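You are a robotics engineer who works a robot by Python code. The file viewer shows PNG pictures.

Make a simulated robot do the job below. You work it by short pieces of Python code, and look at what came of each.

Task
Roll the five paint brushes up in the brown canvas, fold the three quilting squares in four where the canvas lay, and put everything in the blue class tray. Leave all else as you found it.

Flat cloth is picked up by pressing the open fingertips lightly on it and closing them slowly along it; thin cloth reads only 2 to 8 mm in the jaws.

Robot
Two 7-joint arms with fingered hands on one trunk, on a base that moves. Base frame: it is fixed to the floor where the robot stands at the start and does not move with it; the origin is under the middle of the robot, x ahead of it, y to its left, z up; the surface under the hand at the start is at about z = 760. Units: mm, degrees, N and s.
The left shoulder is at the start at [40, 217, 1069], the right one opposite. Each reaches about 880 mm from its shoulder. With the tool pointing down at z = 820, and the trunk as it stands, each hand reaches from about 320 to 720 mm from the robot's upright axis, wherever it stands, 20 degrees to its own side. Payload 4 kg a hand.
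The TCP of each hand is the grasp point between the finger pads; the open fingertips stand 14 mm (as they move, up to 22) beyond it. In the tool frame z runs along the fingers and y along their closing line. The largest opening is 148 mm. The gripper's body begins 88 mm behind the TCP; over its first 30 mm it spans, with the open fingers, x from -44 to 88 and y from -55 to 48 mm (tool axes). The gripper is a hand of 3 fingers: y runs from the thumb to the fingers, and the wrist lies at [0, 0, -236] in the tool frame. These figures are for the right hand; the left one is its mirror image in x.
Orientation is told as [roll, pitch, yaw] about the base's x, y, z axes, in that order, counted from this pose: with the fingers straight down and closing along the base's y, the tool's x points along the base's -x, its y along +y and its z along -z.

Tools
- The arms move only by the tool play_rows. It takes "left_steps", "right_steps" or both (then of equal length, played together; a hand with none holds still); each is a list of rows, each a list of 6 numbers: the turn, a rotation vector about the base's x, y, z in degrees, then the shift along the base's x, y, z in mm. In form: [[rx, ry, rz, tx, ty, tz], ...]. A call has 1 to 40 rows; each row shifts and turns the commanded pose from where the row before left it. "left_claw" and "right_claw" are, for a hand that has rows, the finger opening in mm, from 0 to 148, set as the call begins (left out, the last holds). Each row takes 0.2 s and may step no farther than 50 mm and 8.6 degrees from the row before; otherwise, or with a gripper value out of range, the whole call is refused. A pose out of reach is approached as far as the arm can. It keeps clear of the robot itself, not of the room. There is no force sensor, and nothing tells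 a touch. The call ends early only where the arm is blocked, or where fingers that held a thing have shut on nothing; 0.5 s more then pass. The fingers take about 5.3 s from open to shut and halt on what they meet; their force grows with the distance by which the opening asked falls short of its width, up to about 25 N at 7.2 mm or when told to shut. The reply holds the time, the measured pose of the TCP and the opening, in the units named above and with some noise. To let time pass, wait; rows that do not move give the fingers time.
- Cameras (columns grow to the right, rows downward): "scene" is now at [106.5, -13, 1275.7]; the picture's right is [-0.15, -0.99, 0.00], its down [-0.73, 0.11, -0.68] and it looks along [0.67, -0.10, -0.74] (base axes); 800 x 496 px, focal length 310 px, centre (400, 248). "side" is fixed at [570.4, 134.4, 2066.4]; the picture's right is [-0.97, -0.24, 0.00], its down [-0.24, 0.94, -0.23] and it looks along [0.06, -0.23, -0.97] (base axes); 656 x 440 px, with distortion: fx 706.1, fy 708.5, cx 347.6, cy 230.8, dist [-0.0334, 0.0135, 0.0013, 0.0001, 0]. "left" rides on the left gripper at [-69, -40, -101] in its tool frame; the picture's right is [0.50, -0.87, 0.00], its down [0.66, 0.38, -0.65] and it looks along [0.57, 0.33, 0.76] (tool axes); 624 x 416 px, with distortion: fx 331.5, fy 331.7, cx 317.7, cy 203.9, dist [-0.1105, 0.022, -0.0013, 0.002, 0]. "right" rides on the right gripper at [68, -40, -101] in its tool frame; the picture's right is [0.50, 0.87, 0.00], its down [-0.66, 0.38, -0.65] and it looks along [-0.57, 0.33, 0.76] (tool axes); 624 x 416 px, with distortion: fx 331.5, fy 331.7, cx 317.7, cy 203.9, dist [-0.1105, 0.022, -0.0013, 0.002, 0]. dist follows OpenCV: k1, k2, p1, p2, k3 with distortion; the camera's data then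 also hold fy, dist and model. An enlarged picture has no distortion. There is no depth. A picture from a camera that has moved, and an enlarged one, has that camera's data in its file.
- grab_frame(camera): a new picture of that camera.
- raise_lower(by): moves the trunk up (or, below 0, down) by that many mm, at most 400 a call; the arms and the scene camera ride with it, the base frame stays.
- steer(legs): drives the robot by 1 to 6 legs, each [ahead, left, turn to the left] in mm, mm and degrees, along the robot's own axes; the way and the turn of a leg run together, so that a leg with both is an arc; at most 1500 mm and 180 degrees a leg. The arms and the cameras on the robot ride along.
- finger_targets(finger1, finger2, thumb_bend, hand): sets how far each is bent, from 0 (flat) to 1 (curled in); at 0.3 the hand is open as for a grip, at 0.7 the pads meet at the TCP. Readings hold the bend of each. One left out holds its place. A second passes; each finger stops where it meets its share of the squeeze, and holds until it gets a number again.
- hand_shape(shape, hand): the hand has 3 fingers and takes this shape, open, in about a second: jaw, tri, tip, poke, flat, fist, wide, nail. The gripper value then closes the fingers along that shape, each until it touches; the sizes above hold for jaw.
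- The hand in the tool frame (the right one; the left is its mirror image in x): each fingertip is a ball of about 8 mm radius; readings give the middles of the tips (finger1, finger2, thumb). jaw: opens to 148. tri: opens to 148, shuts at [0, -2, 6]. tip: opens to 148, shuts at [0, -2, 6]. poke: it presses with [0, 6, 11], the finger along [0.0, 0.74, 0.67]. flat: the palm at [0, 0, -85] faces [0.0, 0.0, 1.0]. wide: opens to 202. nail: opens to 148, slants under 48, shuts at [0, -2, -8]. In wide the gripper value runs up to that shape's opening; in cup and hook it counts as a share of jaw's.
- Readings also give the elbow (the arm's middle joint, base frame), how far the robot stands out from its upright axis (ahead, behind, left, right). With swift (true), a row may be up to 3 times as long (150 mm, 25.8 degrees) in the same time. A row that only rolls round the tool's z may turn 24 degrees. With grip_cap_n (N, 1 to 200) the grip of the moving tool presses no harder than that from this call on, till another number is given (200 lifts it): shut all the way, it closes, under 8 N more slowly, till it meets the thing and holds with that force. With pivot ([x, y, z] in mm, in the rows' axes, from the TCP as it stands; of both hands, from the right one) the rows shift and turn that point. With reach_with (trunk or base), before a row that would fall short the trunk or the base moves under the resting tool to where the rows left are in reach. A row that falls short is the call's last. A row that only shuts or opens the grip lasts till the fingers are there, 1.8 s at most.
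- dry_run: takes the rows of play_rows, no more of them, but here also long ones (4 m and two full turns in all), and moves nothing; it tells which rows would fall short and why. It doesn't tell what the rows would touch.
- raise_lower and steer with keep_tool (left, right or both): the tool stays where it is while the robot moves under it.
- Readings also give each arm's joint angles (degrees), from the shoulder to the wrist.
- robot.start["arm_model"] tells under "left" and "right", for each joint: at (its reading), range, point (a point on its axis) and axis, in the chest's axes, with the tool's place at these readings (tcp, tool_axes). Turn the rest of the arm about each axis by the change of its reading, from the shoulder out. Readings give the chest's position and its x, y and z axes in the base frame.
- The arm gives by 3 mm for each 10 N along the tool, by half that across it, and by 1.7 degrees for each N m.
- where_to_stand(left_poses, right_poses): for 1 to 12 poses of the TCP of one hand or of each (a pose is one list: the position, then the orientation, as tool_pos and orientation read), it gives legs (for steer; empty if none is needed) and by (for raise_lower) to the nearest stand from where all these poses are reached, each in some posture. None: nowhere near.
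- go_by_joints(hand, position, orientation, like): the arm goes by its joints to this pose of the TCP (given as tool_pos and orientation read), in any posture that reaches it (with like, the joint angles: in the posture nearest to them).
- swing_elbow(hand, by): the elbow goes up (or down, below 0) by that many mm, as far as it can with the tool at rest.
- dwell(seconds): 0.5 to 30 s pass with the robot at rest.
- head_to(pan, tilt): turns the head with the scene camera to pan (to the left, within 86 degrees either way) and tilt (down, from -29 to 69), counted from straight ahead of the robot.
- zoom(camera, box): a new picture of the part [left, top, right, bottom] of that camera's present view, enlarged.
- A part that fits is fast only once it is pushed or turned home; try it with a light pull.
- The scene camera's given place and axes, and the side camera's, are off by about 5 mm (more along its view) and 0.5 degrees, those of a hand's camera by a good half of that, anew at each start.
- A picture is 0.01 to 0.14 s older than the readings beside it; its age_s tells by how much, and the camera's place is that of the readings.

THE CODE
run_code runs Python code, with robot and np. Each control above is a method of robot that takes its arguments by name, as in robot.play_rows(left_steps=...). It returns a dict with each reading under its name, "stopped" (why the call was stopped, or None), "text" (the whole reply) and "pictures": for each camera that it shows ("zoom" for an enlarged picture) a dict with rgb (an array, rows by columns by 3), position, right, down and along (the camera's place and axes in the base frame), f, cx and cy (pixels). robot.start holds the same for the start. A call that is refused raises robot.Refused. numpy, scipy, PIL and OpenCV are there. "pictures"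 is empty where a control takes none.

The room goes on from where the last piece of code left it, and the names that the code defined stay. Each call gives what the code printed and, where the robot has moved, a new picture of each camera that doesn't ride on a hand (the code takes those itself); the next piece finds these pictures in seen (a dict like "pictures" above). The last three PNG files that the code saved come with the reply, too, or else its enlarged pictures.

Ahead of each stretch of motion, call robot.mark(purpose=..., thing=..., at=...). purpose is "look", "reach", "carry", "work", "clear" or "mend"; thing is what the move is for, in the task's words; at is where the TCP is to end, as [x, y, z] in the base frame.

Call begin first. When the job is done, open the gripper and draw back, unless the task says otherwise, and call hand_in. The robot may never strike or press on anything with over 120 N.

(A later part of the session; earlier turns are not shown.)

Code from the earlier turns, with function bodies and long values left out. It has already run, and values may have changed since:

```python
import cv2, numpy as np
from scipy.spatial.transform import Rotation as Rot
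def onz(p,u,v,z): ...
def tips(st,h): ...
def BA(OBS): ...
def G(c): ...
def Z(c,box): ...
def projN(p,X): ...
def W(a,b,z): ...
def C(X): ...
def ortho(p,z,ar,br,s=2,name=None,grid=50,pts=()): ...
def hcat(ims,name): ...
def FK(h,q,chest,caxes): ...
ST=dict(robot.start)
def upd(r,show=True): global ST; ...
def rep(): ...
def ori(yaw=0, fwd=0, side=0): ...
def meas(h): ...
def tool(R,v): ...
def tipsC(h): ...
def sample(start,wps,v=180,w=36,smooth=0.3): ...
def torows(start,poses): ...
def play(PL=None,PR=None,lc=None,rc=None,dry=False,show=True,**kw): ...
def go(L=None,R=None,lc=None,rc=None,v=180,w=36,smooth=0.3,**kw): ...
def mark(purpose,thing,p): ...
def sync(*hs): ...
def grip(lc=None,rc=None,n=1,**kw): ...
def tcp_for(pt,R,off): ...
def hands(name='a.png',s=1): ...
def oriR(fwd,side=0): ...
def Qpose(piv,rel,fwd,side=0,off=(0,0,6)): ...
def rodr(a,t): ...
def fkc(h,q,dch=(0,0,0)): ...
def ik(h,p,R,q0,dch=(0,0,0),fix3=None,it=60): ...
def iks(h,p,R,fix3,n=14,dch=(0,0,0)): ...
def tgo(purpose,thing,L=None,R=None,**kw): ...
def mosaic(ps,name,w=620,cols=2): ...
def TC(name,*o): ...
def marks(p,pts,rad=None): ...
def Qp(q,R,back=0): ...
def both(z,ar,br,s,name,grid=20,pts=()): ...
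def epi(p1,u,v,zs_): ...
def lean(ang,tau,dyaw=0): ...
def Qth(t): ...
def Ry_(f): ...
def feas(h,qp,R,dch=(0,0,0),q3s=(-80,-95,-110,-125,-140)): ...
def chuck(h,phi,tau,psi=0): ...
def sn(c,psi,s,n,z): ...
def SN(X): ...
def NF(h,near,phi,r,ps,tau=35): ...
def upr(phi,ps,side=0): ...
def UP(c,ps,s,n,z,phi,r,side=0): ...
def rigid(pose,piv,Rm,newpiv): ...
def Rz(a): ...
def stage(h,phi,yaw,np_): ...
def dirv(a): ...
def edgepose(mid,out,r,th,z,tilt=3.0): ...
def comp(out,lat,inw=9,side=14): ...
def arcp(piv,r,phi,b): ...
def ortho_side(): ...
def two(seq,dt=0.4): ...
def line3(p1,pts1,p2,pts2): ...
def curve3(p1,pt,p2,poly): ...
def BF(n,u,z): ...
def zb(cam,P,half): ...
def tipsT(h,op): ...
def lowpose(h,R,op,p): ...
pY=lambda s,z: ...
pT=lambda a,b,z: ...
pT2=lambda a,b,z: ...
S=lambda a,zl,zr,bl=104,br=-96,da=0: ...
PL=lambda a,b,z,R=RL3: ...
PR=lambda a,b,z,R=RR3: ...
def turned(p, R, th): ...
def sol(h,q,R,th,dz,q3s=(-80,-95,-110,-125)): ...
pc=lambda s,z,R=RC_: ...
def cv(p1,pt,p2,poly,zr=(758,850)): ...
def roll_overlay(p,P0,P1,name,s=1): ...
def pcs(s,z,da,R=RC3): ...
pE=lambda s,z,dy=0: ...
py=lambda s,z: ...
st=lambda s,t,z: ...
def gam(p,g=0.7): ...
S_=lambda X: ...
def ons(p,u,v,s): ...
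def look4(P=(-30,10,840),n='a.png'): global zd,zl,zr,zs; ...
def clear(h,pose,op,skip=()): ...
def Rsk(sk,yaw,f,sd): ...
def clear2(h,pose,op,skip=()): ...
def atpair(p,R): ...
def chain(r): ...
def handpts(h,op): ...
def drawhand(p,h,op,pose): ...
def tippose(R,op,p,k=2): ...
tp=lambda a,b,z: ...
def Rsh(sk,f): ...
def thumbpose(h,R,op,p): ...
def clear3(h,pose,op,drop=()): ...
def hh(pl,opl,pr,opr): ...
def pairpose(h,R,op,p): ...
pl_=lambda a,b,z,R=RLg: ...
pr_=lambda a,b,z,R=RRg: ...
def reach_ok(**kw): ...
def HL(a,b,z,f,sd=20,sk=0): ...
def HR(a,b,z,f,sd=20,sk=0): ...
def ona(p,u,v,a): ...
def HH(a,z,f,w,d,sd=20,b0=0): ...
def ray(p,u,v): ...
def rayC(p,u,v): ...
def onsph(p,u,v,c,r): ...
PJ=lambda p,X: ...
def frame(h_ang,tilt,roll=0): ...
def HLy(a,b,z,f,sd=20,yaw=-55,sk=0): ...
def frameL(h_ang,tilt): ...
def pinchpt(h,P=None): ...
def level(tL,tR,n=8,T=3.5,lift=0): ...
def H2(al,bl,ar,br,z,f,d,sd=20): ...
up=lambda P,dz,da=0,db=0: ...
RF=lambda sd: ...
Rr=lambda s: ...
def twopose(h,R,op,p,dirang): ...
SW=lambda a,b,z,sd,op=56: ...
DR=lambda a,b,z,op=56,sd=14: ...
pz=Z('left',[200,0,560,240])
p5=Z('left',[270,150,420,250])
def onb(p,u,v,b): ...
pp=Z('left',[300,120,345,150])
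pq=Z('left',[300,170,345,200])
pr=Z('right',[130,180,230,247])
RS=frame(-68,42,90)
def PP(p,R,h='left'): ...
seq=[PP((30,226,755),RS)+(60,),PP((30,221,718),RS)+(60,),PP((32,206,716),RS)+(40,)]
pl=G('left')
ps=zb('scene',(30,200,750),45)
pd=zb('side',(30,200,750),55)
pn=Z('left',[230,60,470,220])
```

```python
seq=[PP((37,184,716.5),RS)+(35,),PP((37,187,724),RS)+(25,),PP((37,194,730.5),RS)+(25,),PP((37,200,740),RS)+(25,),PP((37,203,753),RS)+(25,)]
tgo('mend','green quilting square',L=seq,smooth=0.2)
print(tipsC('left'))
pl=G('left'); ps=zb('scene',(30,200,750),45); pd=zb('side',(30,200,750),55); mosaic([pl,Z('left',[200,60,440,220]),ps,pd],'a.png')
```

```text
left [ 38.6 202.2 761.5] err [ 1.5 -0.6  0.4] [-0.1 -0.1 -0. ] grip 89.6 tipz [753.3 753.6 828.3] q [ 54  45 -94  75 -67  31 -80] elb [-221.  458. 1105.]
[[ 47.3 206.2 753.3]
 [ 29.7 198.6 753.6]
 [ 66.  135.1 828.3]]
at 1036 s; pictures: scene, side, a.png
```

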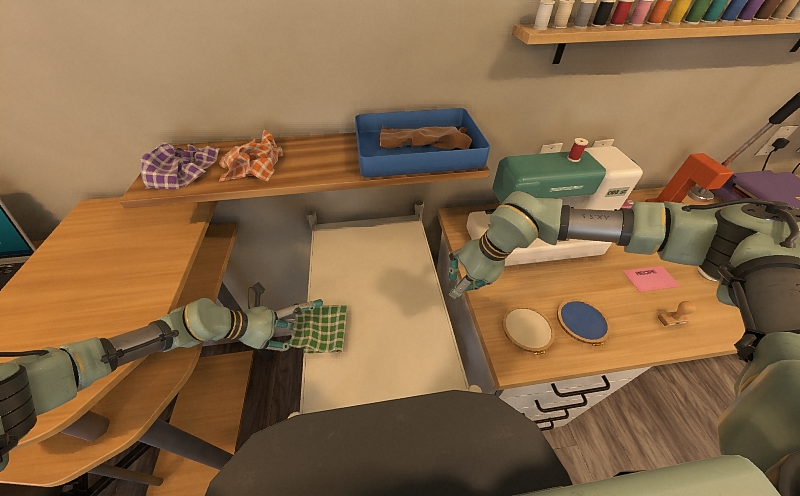

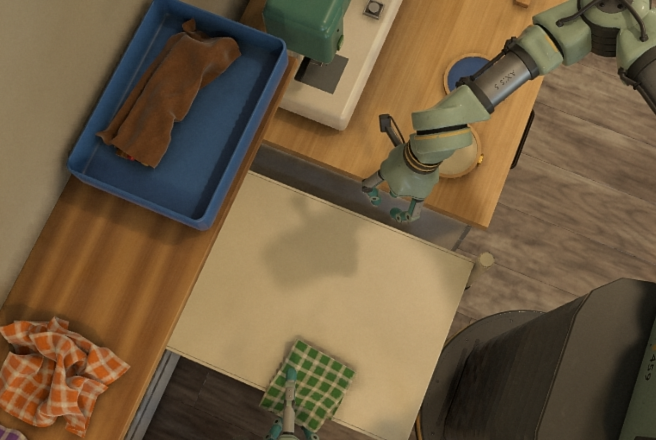

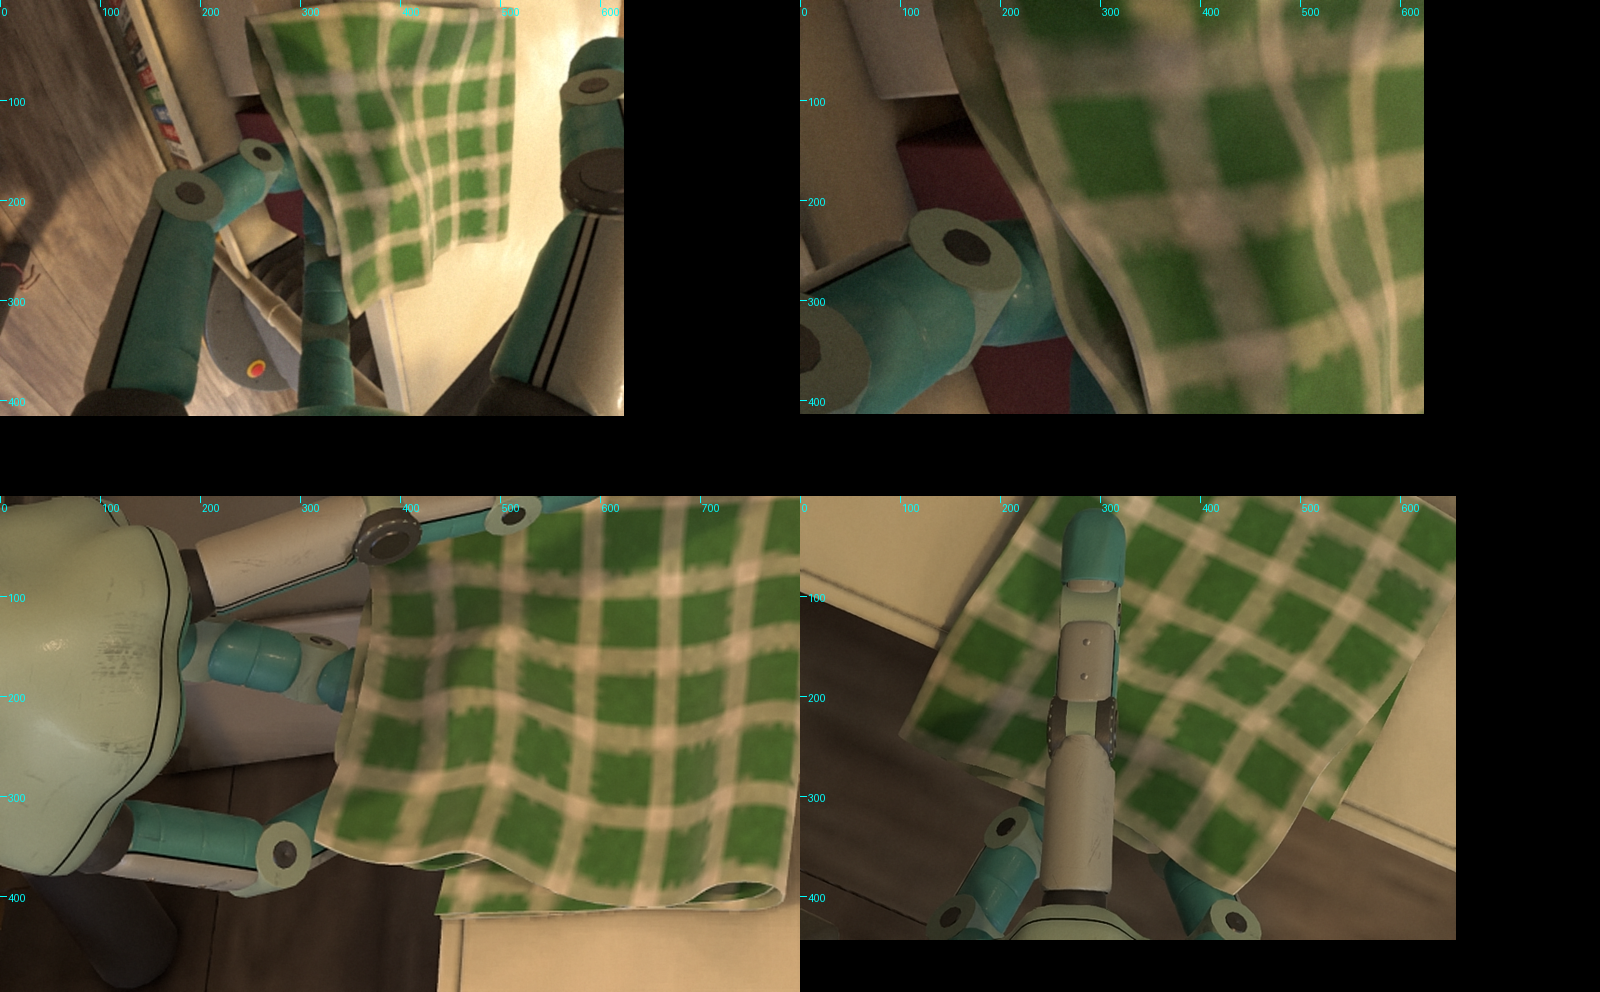

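```python
tgo('mend','green quilting square',L=[PP((38,200,761),RS)+(6,),('wait',0.4)],lc=0,smooth=0.2,grip_cap_n=8)
print(ST['left_fingertips'],tipsC('left'))
pl=G('left'); ps=zb('scene',(30,200,750),45); pd=zb('side',(30,200,750),55); mosaic([pl,Z('left',[200,60,440,220]),ps,pd],'a.png')
```

```text
left [ 40.1 199.9 769.3] err [1.9 0.1 0.2] [-0.1 -0.1 -0. ] grip 0.0 tipz [762.9 763.1 774.7] q [ 55  45 -95  76 -68  31 -78] elb [-220.  460. 1110.]
[[-4.6, 1.4, 7.4], [4.8, 0.3, 8.1], [0.2, -15.0, 6.3]] [[ 45.9 198.  762.9]
 [ 37.6 193.3 763.1]
 [ 45.7 185.6 774.7]]
at 1043 s; pictures: scene, side, a.png
```

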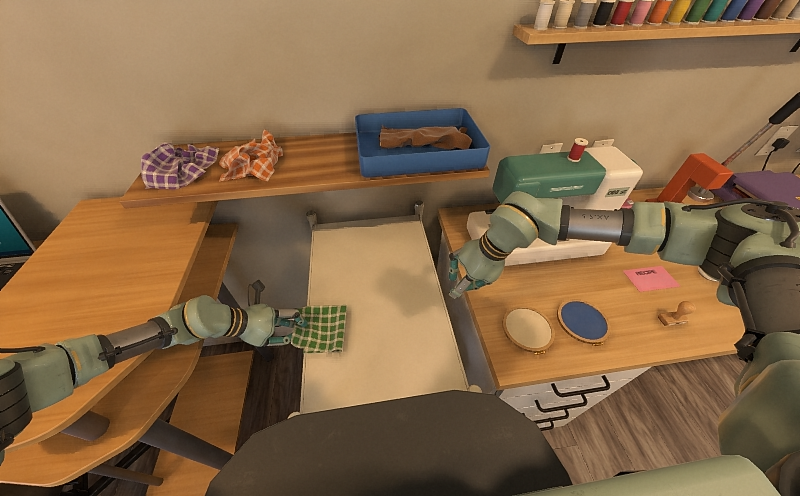

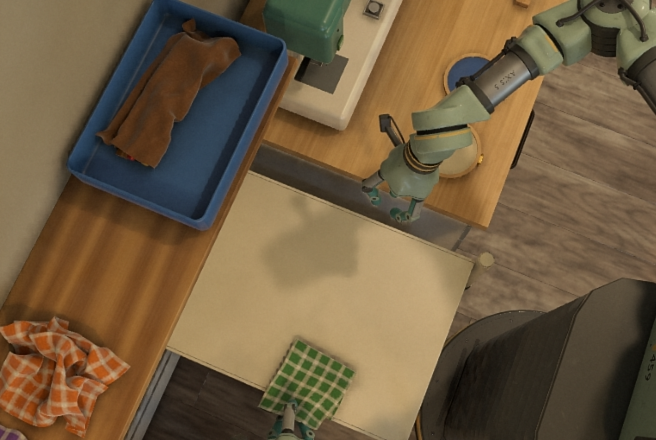

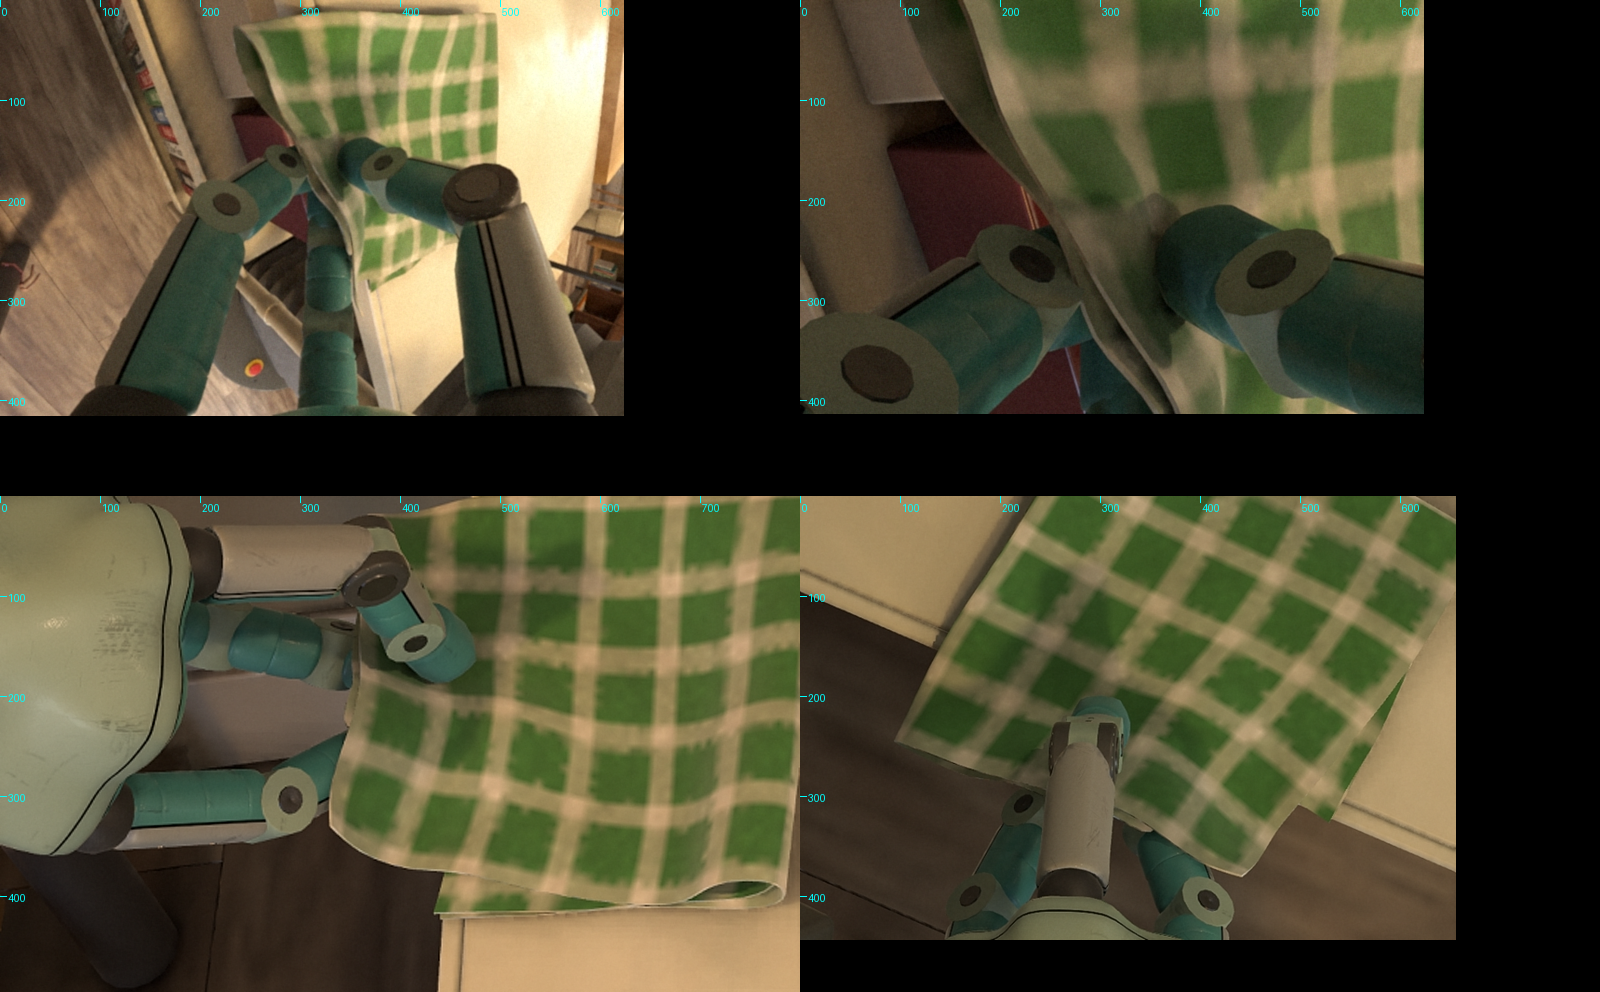

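```python
RX=lambda th,R=None: Rot.from_euler('x',th,degrees=True)*(RS if R is None else R)
PT=lambda p,R,off=(0,-7,7): (np.array(p,float)-tool(R,off),R)
Lp=[PT((41,186,790),RX(2))+(50,),PT((38,155,835),RX(10))+(90,),PT((35,95,865),RX(20))+(110,),PT((32,20,860),RX(32))+(120,),PT((29,-45,830),RX(40))+(110,),PT((28,-88,808),RX(42))+(80,)]
Rw=Qp((0,-290,930),ori(110,10,15)); print(hh(Lp[-1][:2],0,Rw,26))
tgo('mend','green quilting square',L=Lp,R=[Rw+(80,)],grip_cap_n=8,smooth=0.4)
ps=zb('scene',(30,0,775),85); pd=zb('side',(30,0,775),110); mosaic([ps,pd,G('left'),G('right')],'a.png')
```

```text
119
left [ 25.9 -83.3 815. ] err [ 1.6 -1.7  0.5] [-0.1 -0.  -0.2] grip 0.0 tipz [807.5 806.  809.5] q [  82  -10 -125   73 -124   67    2] elb [ -92.  136. 1203.]
right [   0.7 -293.   935.5] err [ 1.7 -1.4 -0.2] [ 0.1 -0.1  0. ] grip 27.0 tipz [923.8 930.3 935.2] q [  80   64  -97  109 -115   69    6] elb [-249. -529. 1234.]
at 1048 s; pictures: scene, side, a.png
```

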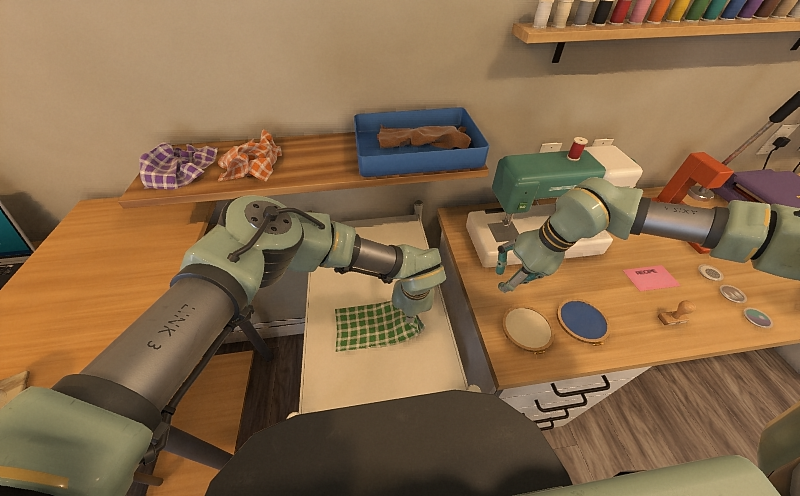

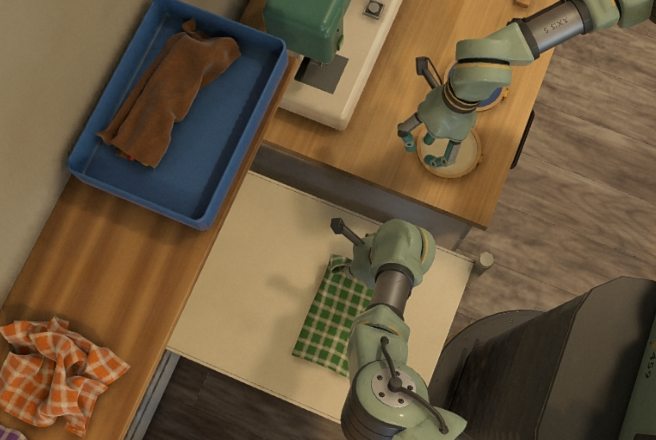

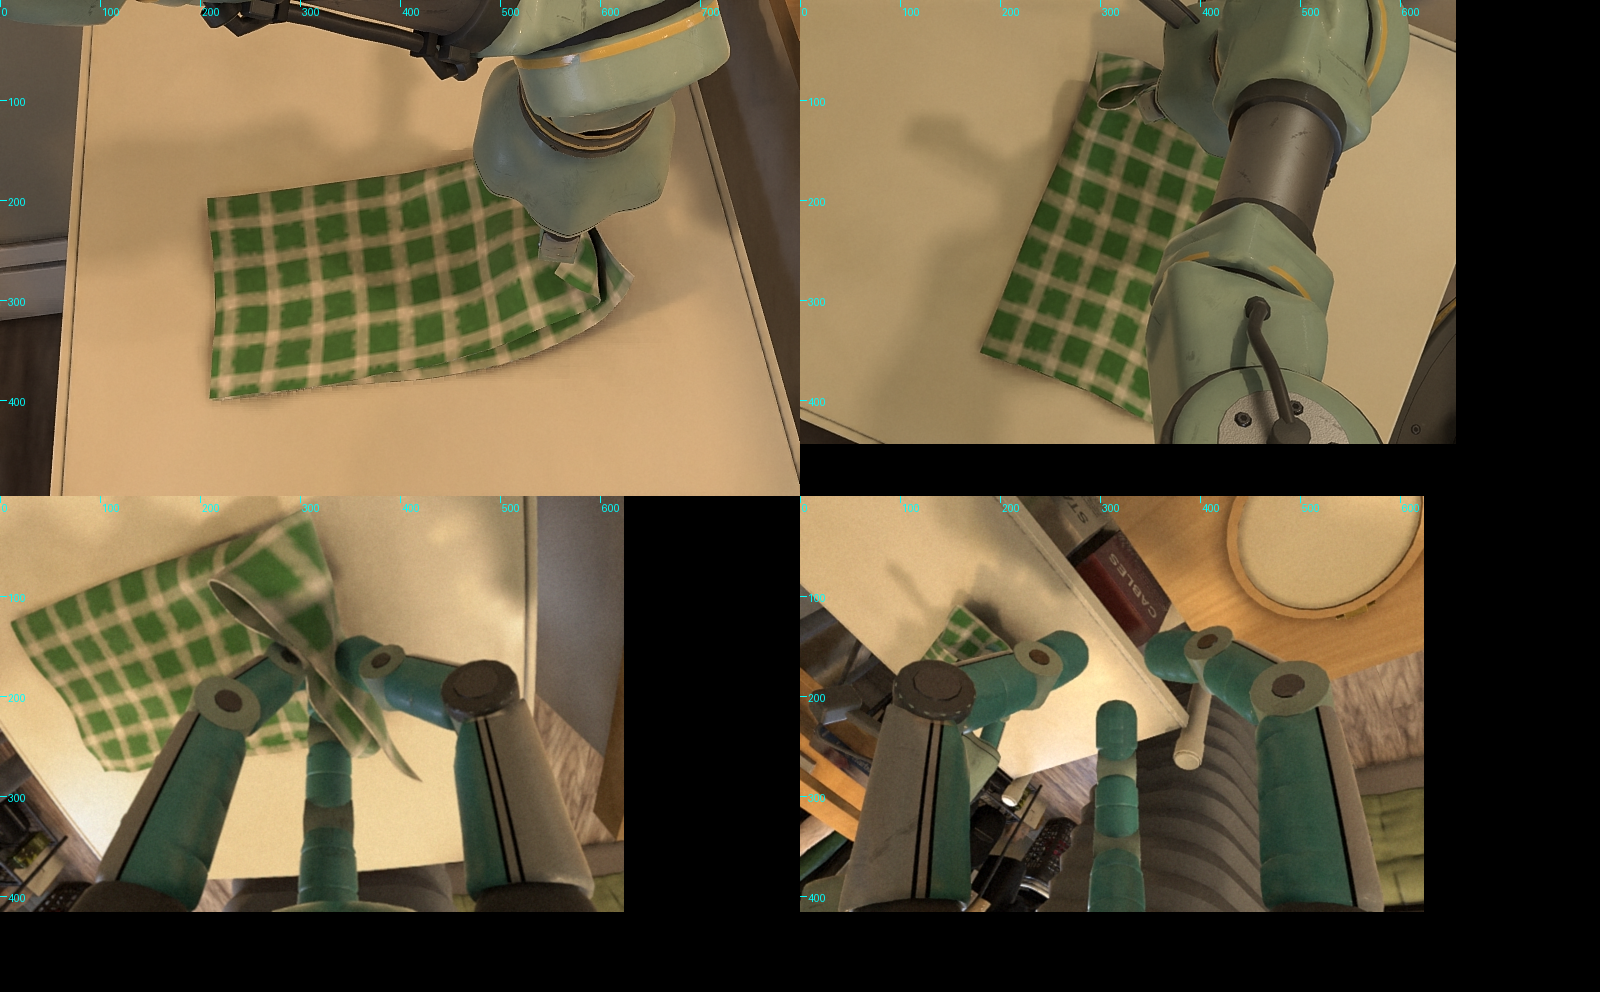

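```python
f_=C(onz(ps,207,199,766)); n_=C(onz(ps,210,399,763)); print(f_,n_)
be=(f_[1]+n_[1])/2; ae=(f_[0]+n_[0])/2; bc=be-119; print(be,ae,bc)
arc=lambda deg,r: (ae,bc+r*np.cos(np.radians(deg)),765+r*np.sin(np.radians(deg)))
Lp=[PT(arc(125,96),RX(34))+(90,),PT(arc(92,94),RX(20))+(90,),PT(arc(60,94),RX(6))+(90,),PT(arc(35,95),RX(-5))+(80,),PT(arc(20,96),RX(-8))+(60,)]
tgo('work','green quilting square',L=Lp,grip_cap_n=8,smooth=0.4)
both(765,(-60,120),(-40,170),4,'a.png'); hands('b.png')
```

```text
[ 81.5 106.1 766. ] [-35.3 103.7 763. ]
104.89622783480743 23.07038263218767 -14.103772165192566
left [ 21.2  84.8 797.5] err [ 1.8 -0.5  0.4] [-0.1 -0.1  0. ] grip 0.0 tipz [791.8 792.3 804.1] q [  58   39 -101   86  -72   17  -58] elb [-194.  431. 1108.]
at 1053 s; pictures: scene, side, a.png, b.png
```

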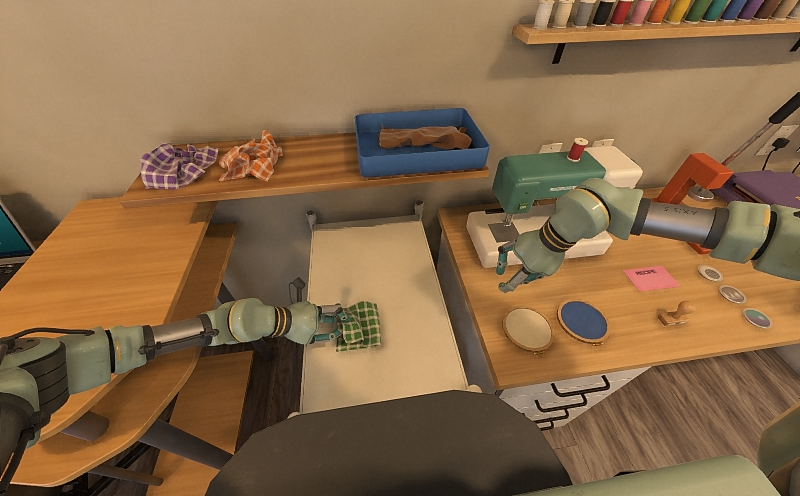

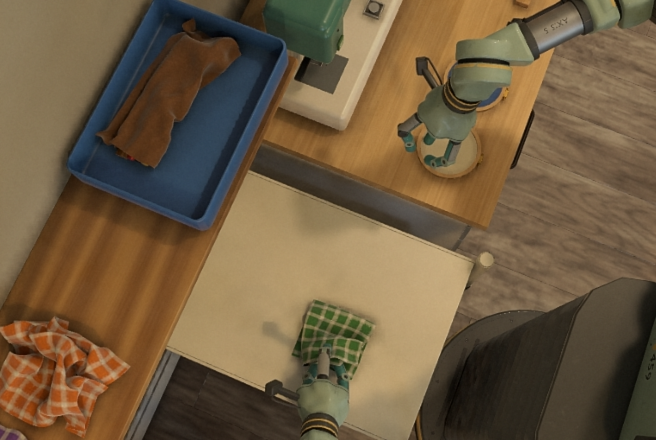

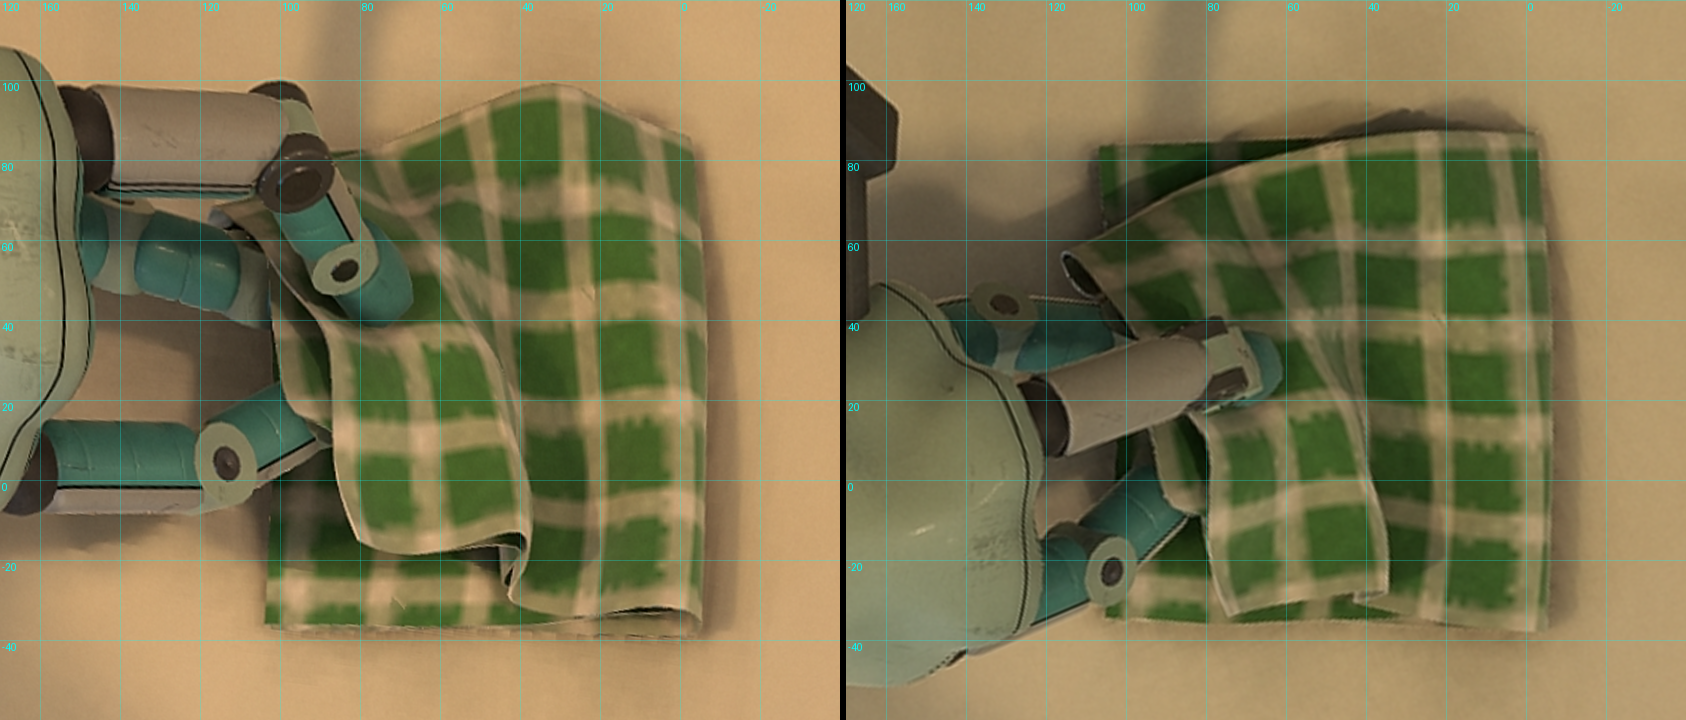

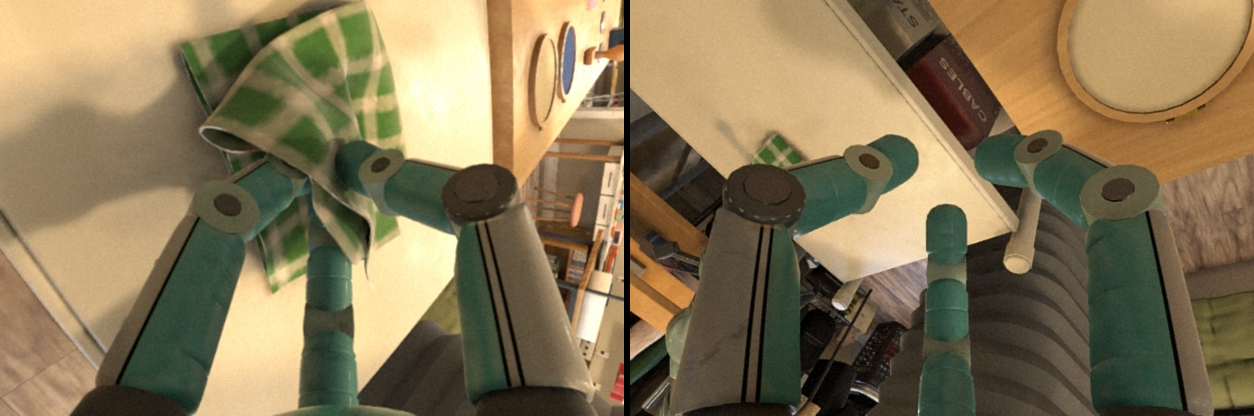

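```python
RQ=lambda t,hd=-90: frame(hd,t,90)
Lp=[PT((ae,40,830),RQ(42,-75))+(90,),PT((ae,-10,850),RQ(30,-82))+(100,),PT((ae,-58,835),RQ(18,-88))+(90,),PT((ae,-20,848),RQ(30))+(80,),PT((ae,15,845),RQ(42))+(80,),PT((ae,48,815),RQ(50))+(70,),PT((ae,70,791),RQ(52))+(60,)]
tgo('mend','green quilting square',L=Lp,grip_cap_n=8,smooth=0.3)
both(765,(-60,120),(-40,170),4,'a.png'); hands('b.png')
```

```text
left [ 24.9  79.1 790.8] err [ 1.9 -0.8  1. ] [-0.   0.2  0.1] grip 0.0 tipz [785.6 785.6 797.9] q [  55   32  -92   66  -59   49 -107] elb [-180.  393. 1086.]
at 1057 s; pictures: scene, side, a.png, b.png
```

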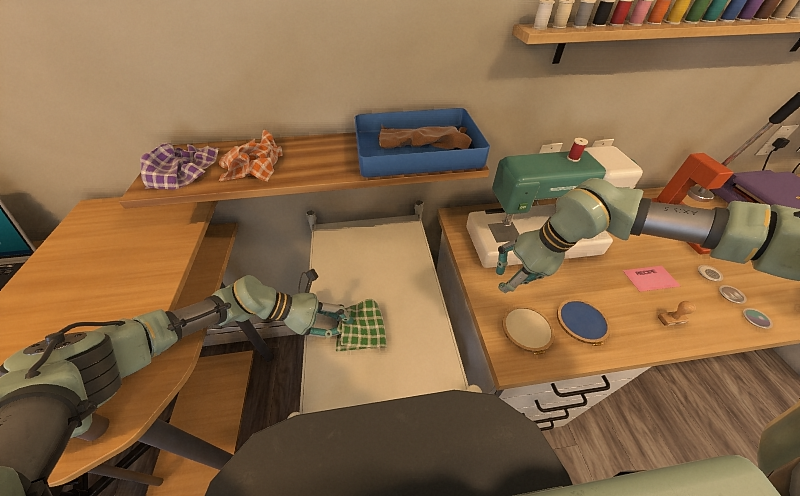

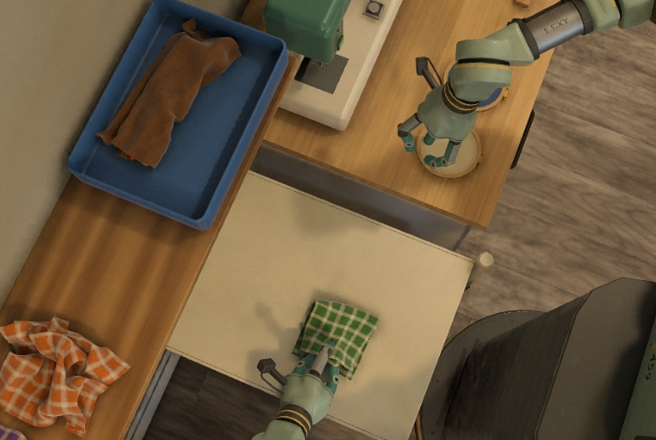

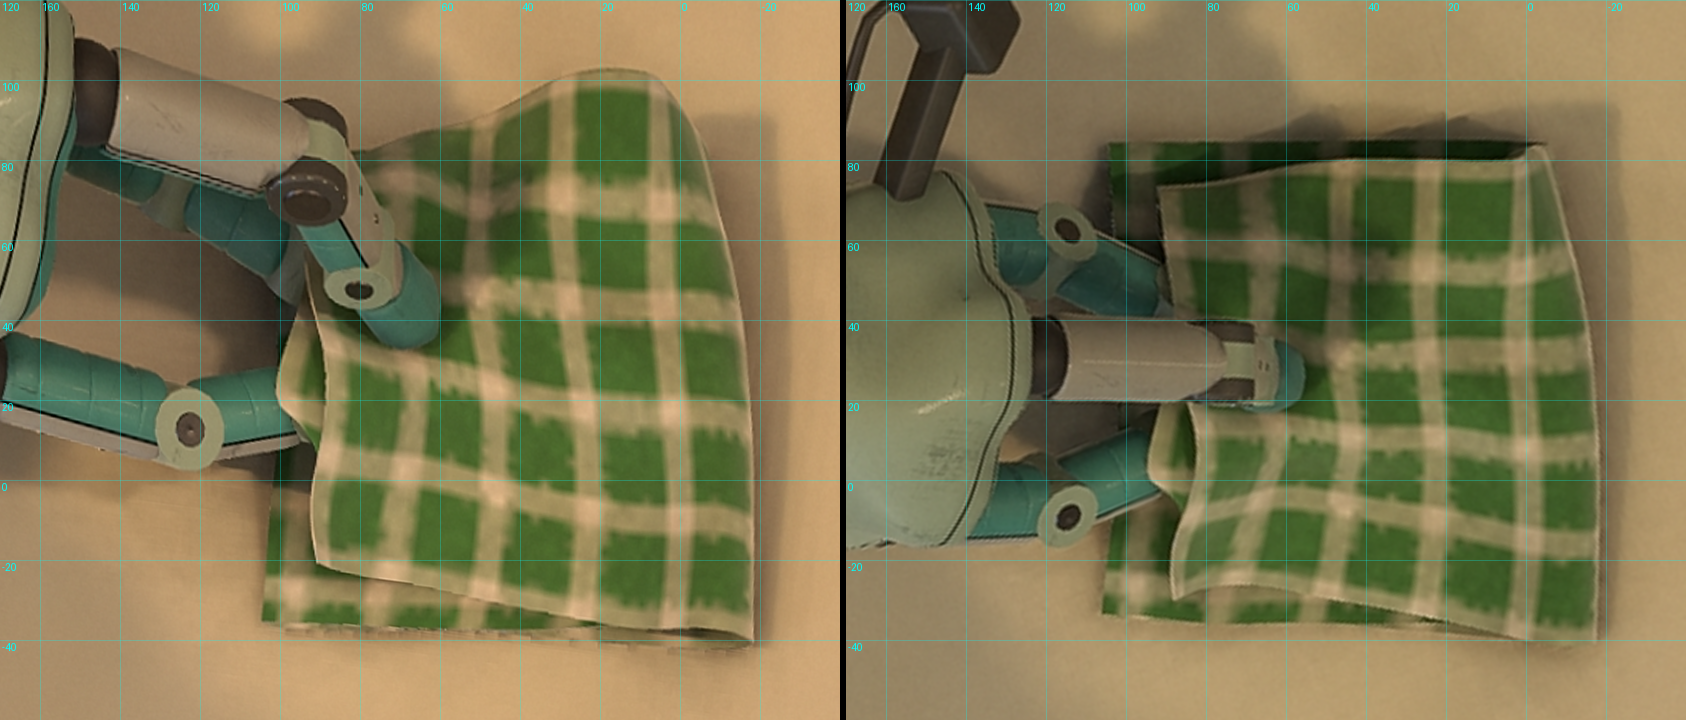

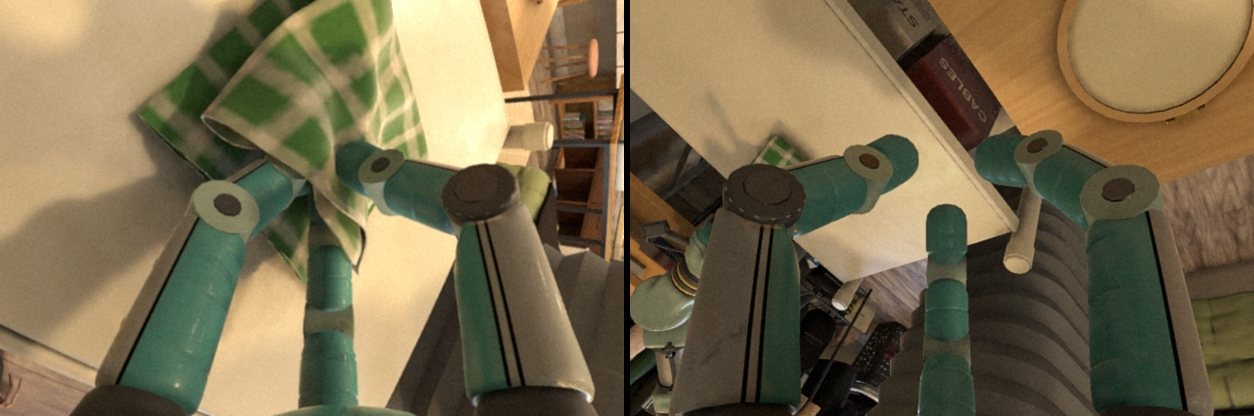

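```python
p1=Z('left',[240,160,420,280]); p2=zb('scene',(-5,80,780),25); p3=zb('side',(-5,80,780),28); p4=Z('right',[110,120,200,180])
mosaic([p1,p2,p3,p4],'a.png')
```

```text
at 1057 s; pictures: a.png
```

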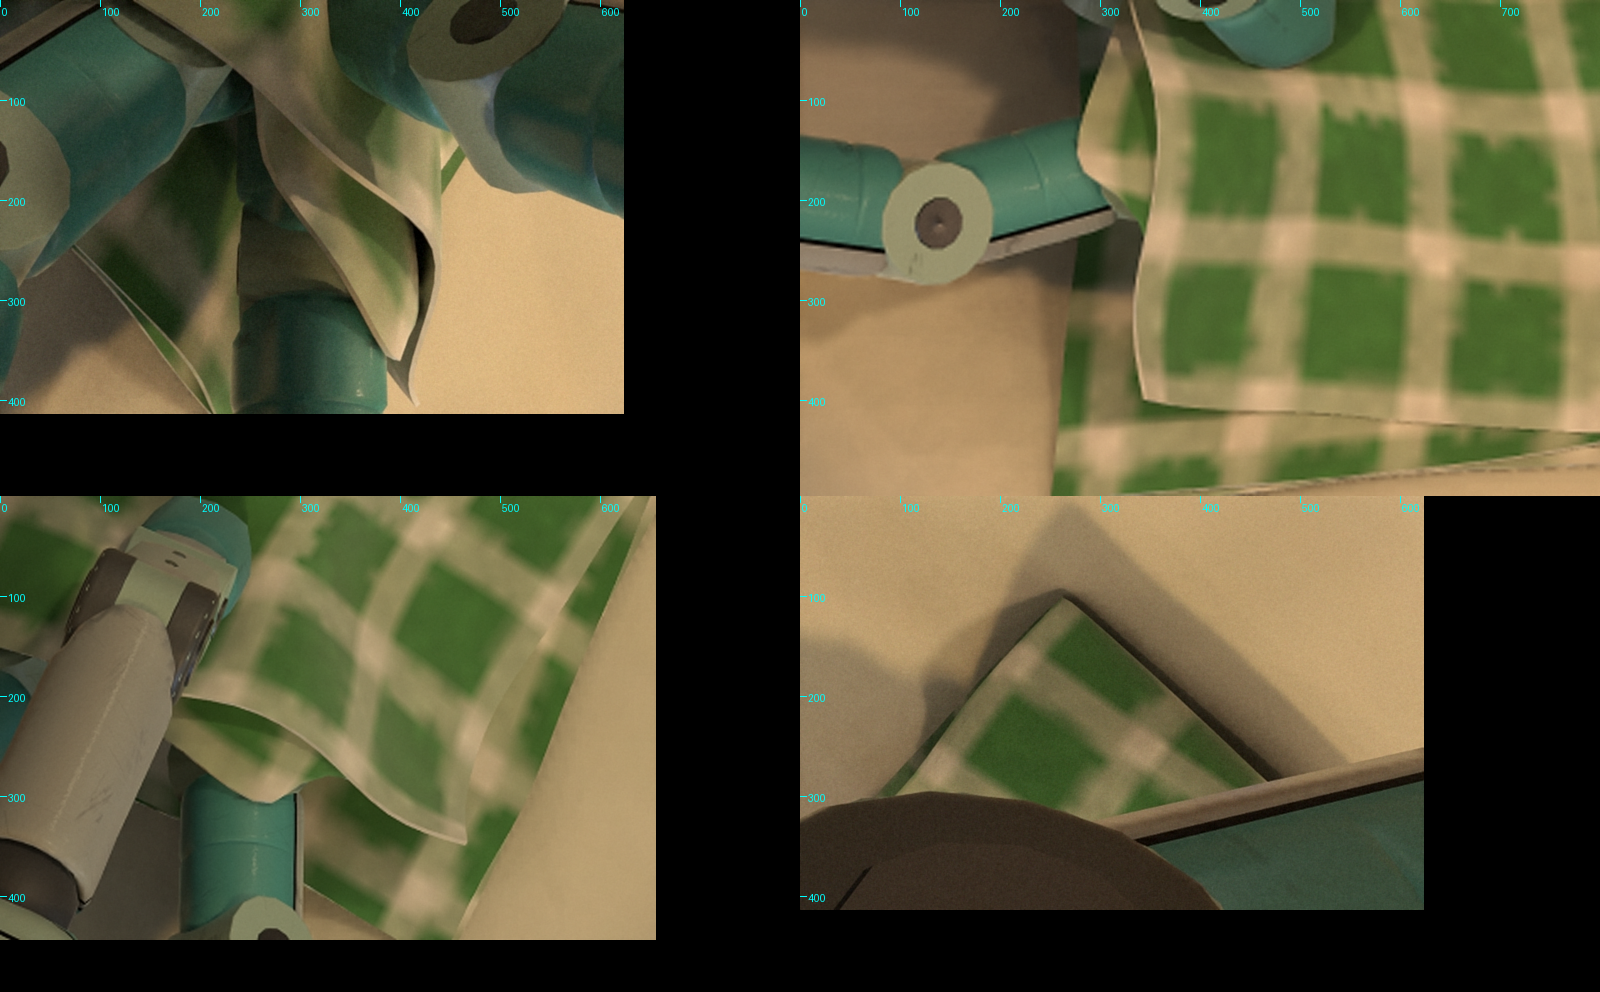

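```python
tgo('work','green quilting square',L=[PT((ae-1,82,780),RQ(50))+(30,)],grip_cap_n=8,smooth=0.2)
mark('clear','green quilting square',(ae,130,790))
upd(robot.finger_targets(thumb_bend=0.58,hand='left'),False); print(ST['left_fingertips'])
tgo('clear','green quilting square',L=[PT((ae-1,122,779),RQ(48))+(110,),PT((ae,150,815),RQ(35))+(100,)],smooth=0.15)
both(765,(-60,120),(-40,170),4,'a.png'); hands('b.png')
```

```text
left [ 23.7  91.4 779.9] err [ 1.6 -0.4  0.8] [-0.1 -0.   0. ] grip 0.0 tipz [774.5 774.5 786.6] q [  55   33  -93   66  -60   49 -108] elb [-181.  395. 1085.]
[[-5.5, -3.3, 7.3], [4.5, -4.4, 7.9], [0.2, -32.3, 5.7]]
left [ 24.8 159.2 817. ] err [ 1.7 -0.5  0.3] [-0.3 -0.2  0.1] grip 14.3 tipz [813.  813.1 831. ] q [  70   40 -106   80  -74   47  -85] elb [-172.  438. 1159.]
at 1061 s; pictures: scene, side, a.png, b.png
```

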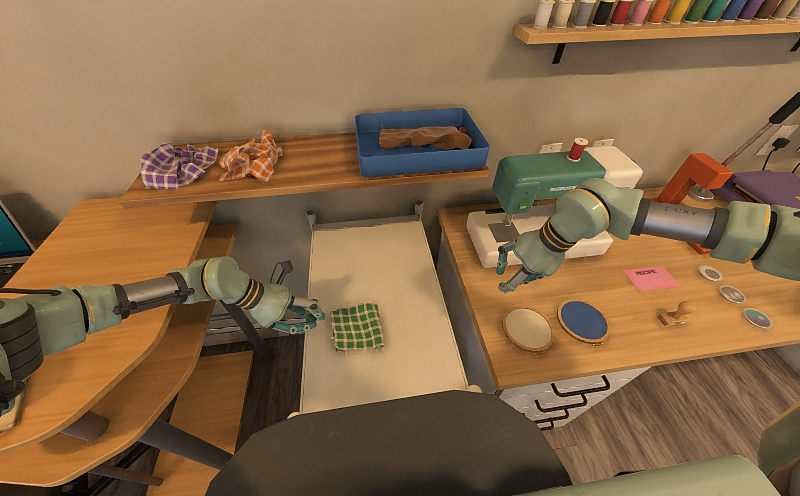

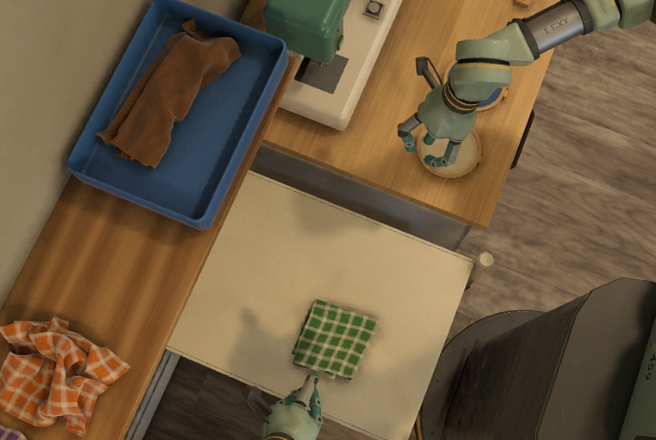

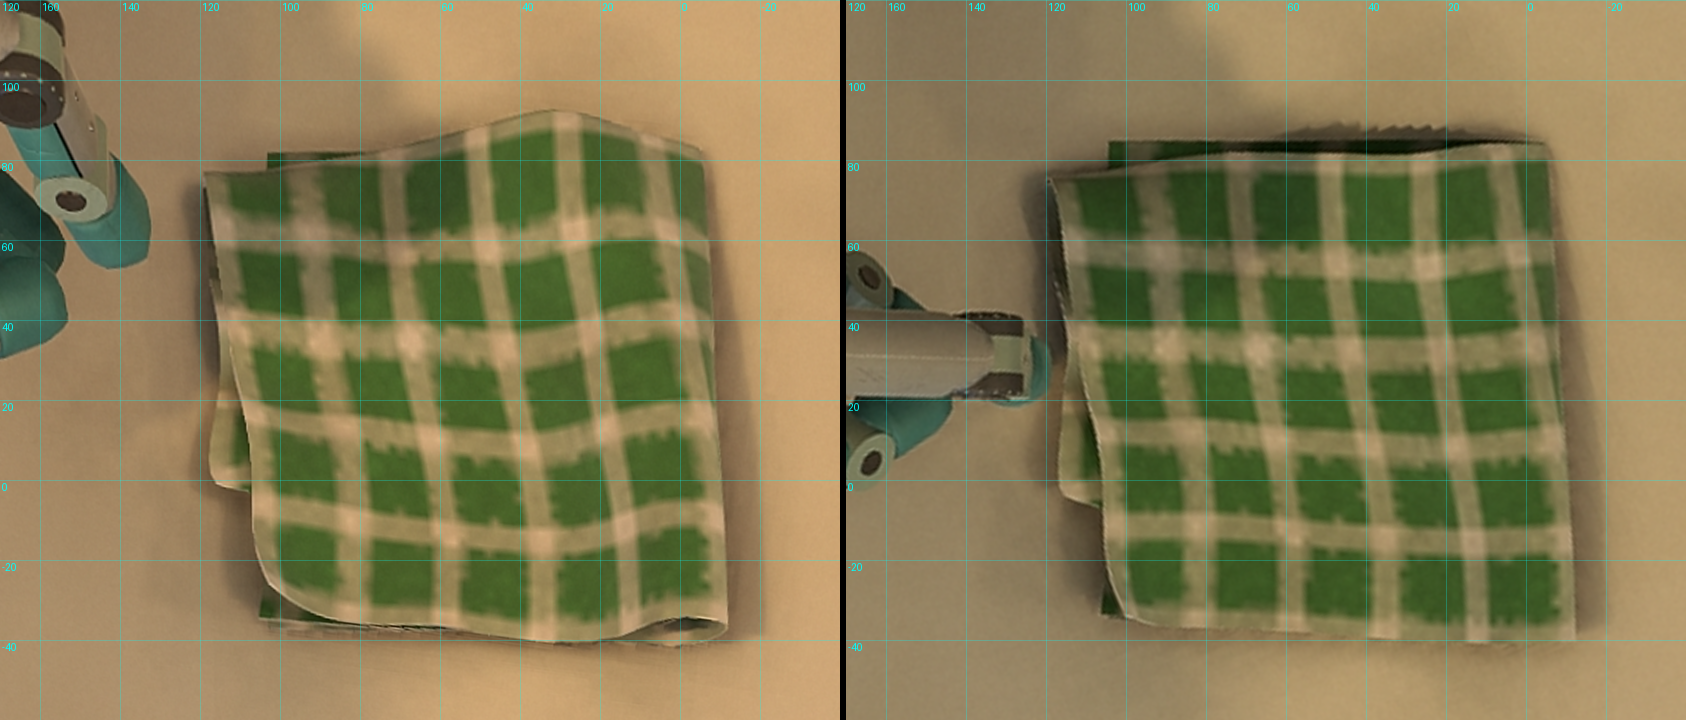

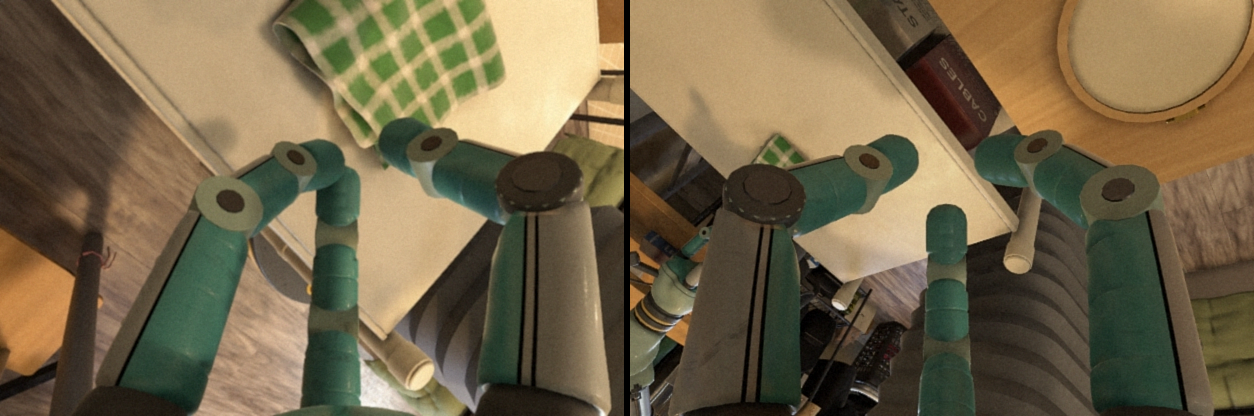

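```python
p1=Z('left',[300,70,420,150]); p2=zb('scene',(-15,100,770),20); p3=zb('side',(-15,100,770),22); p4=Z('left',[260,0,400,93])
mosaic([p1,p2,p3,p4],'a.png')
```

```text
at 1061 s; pictures: a.png
```

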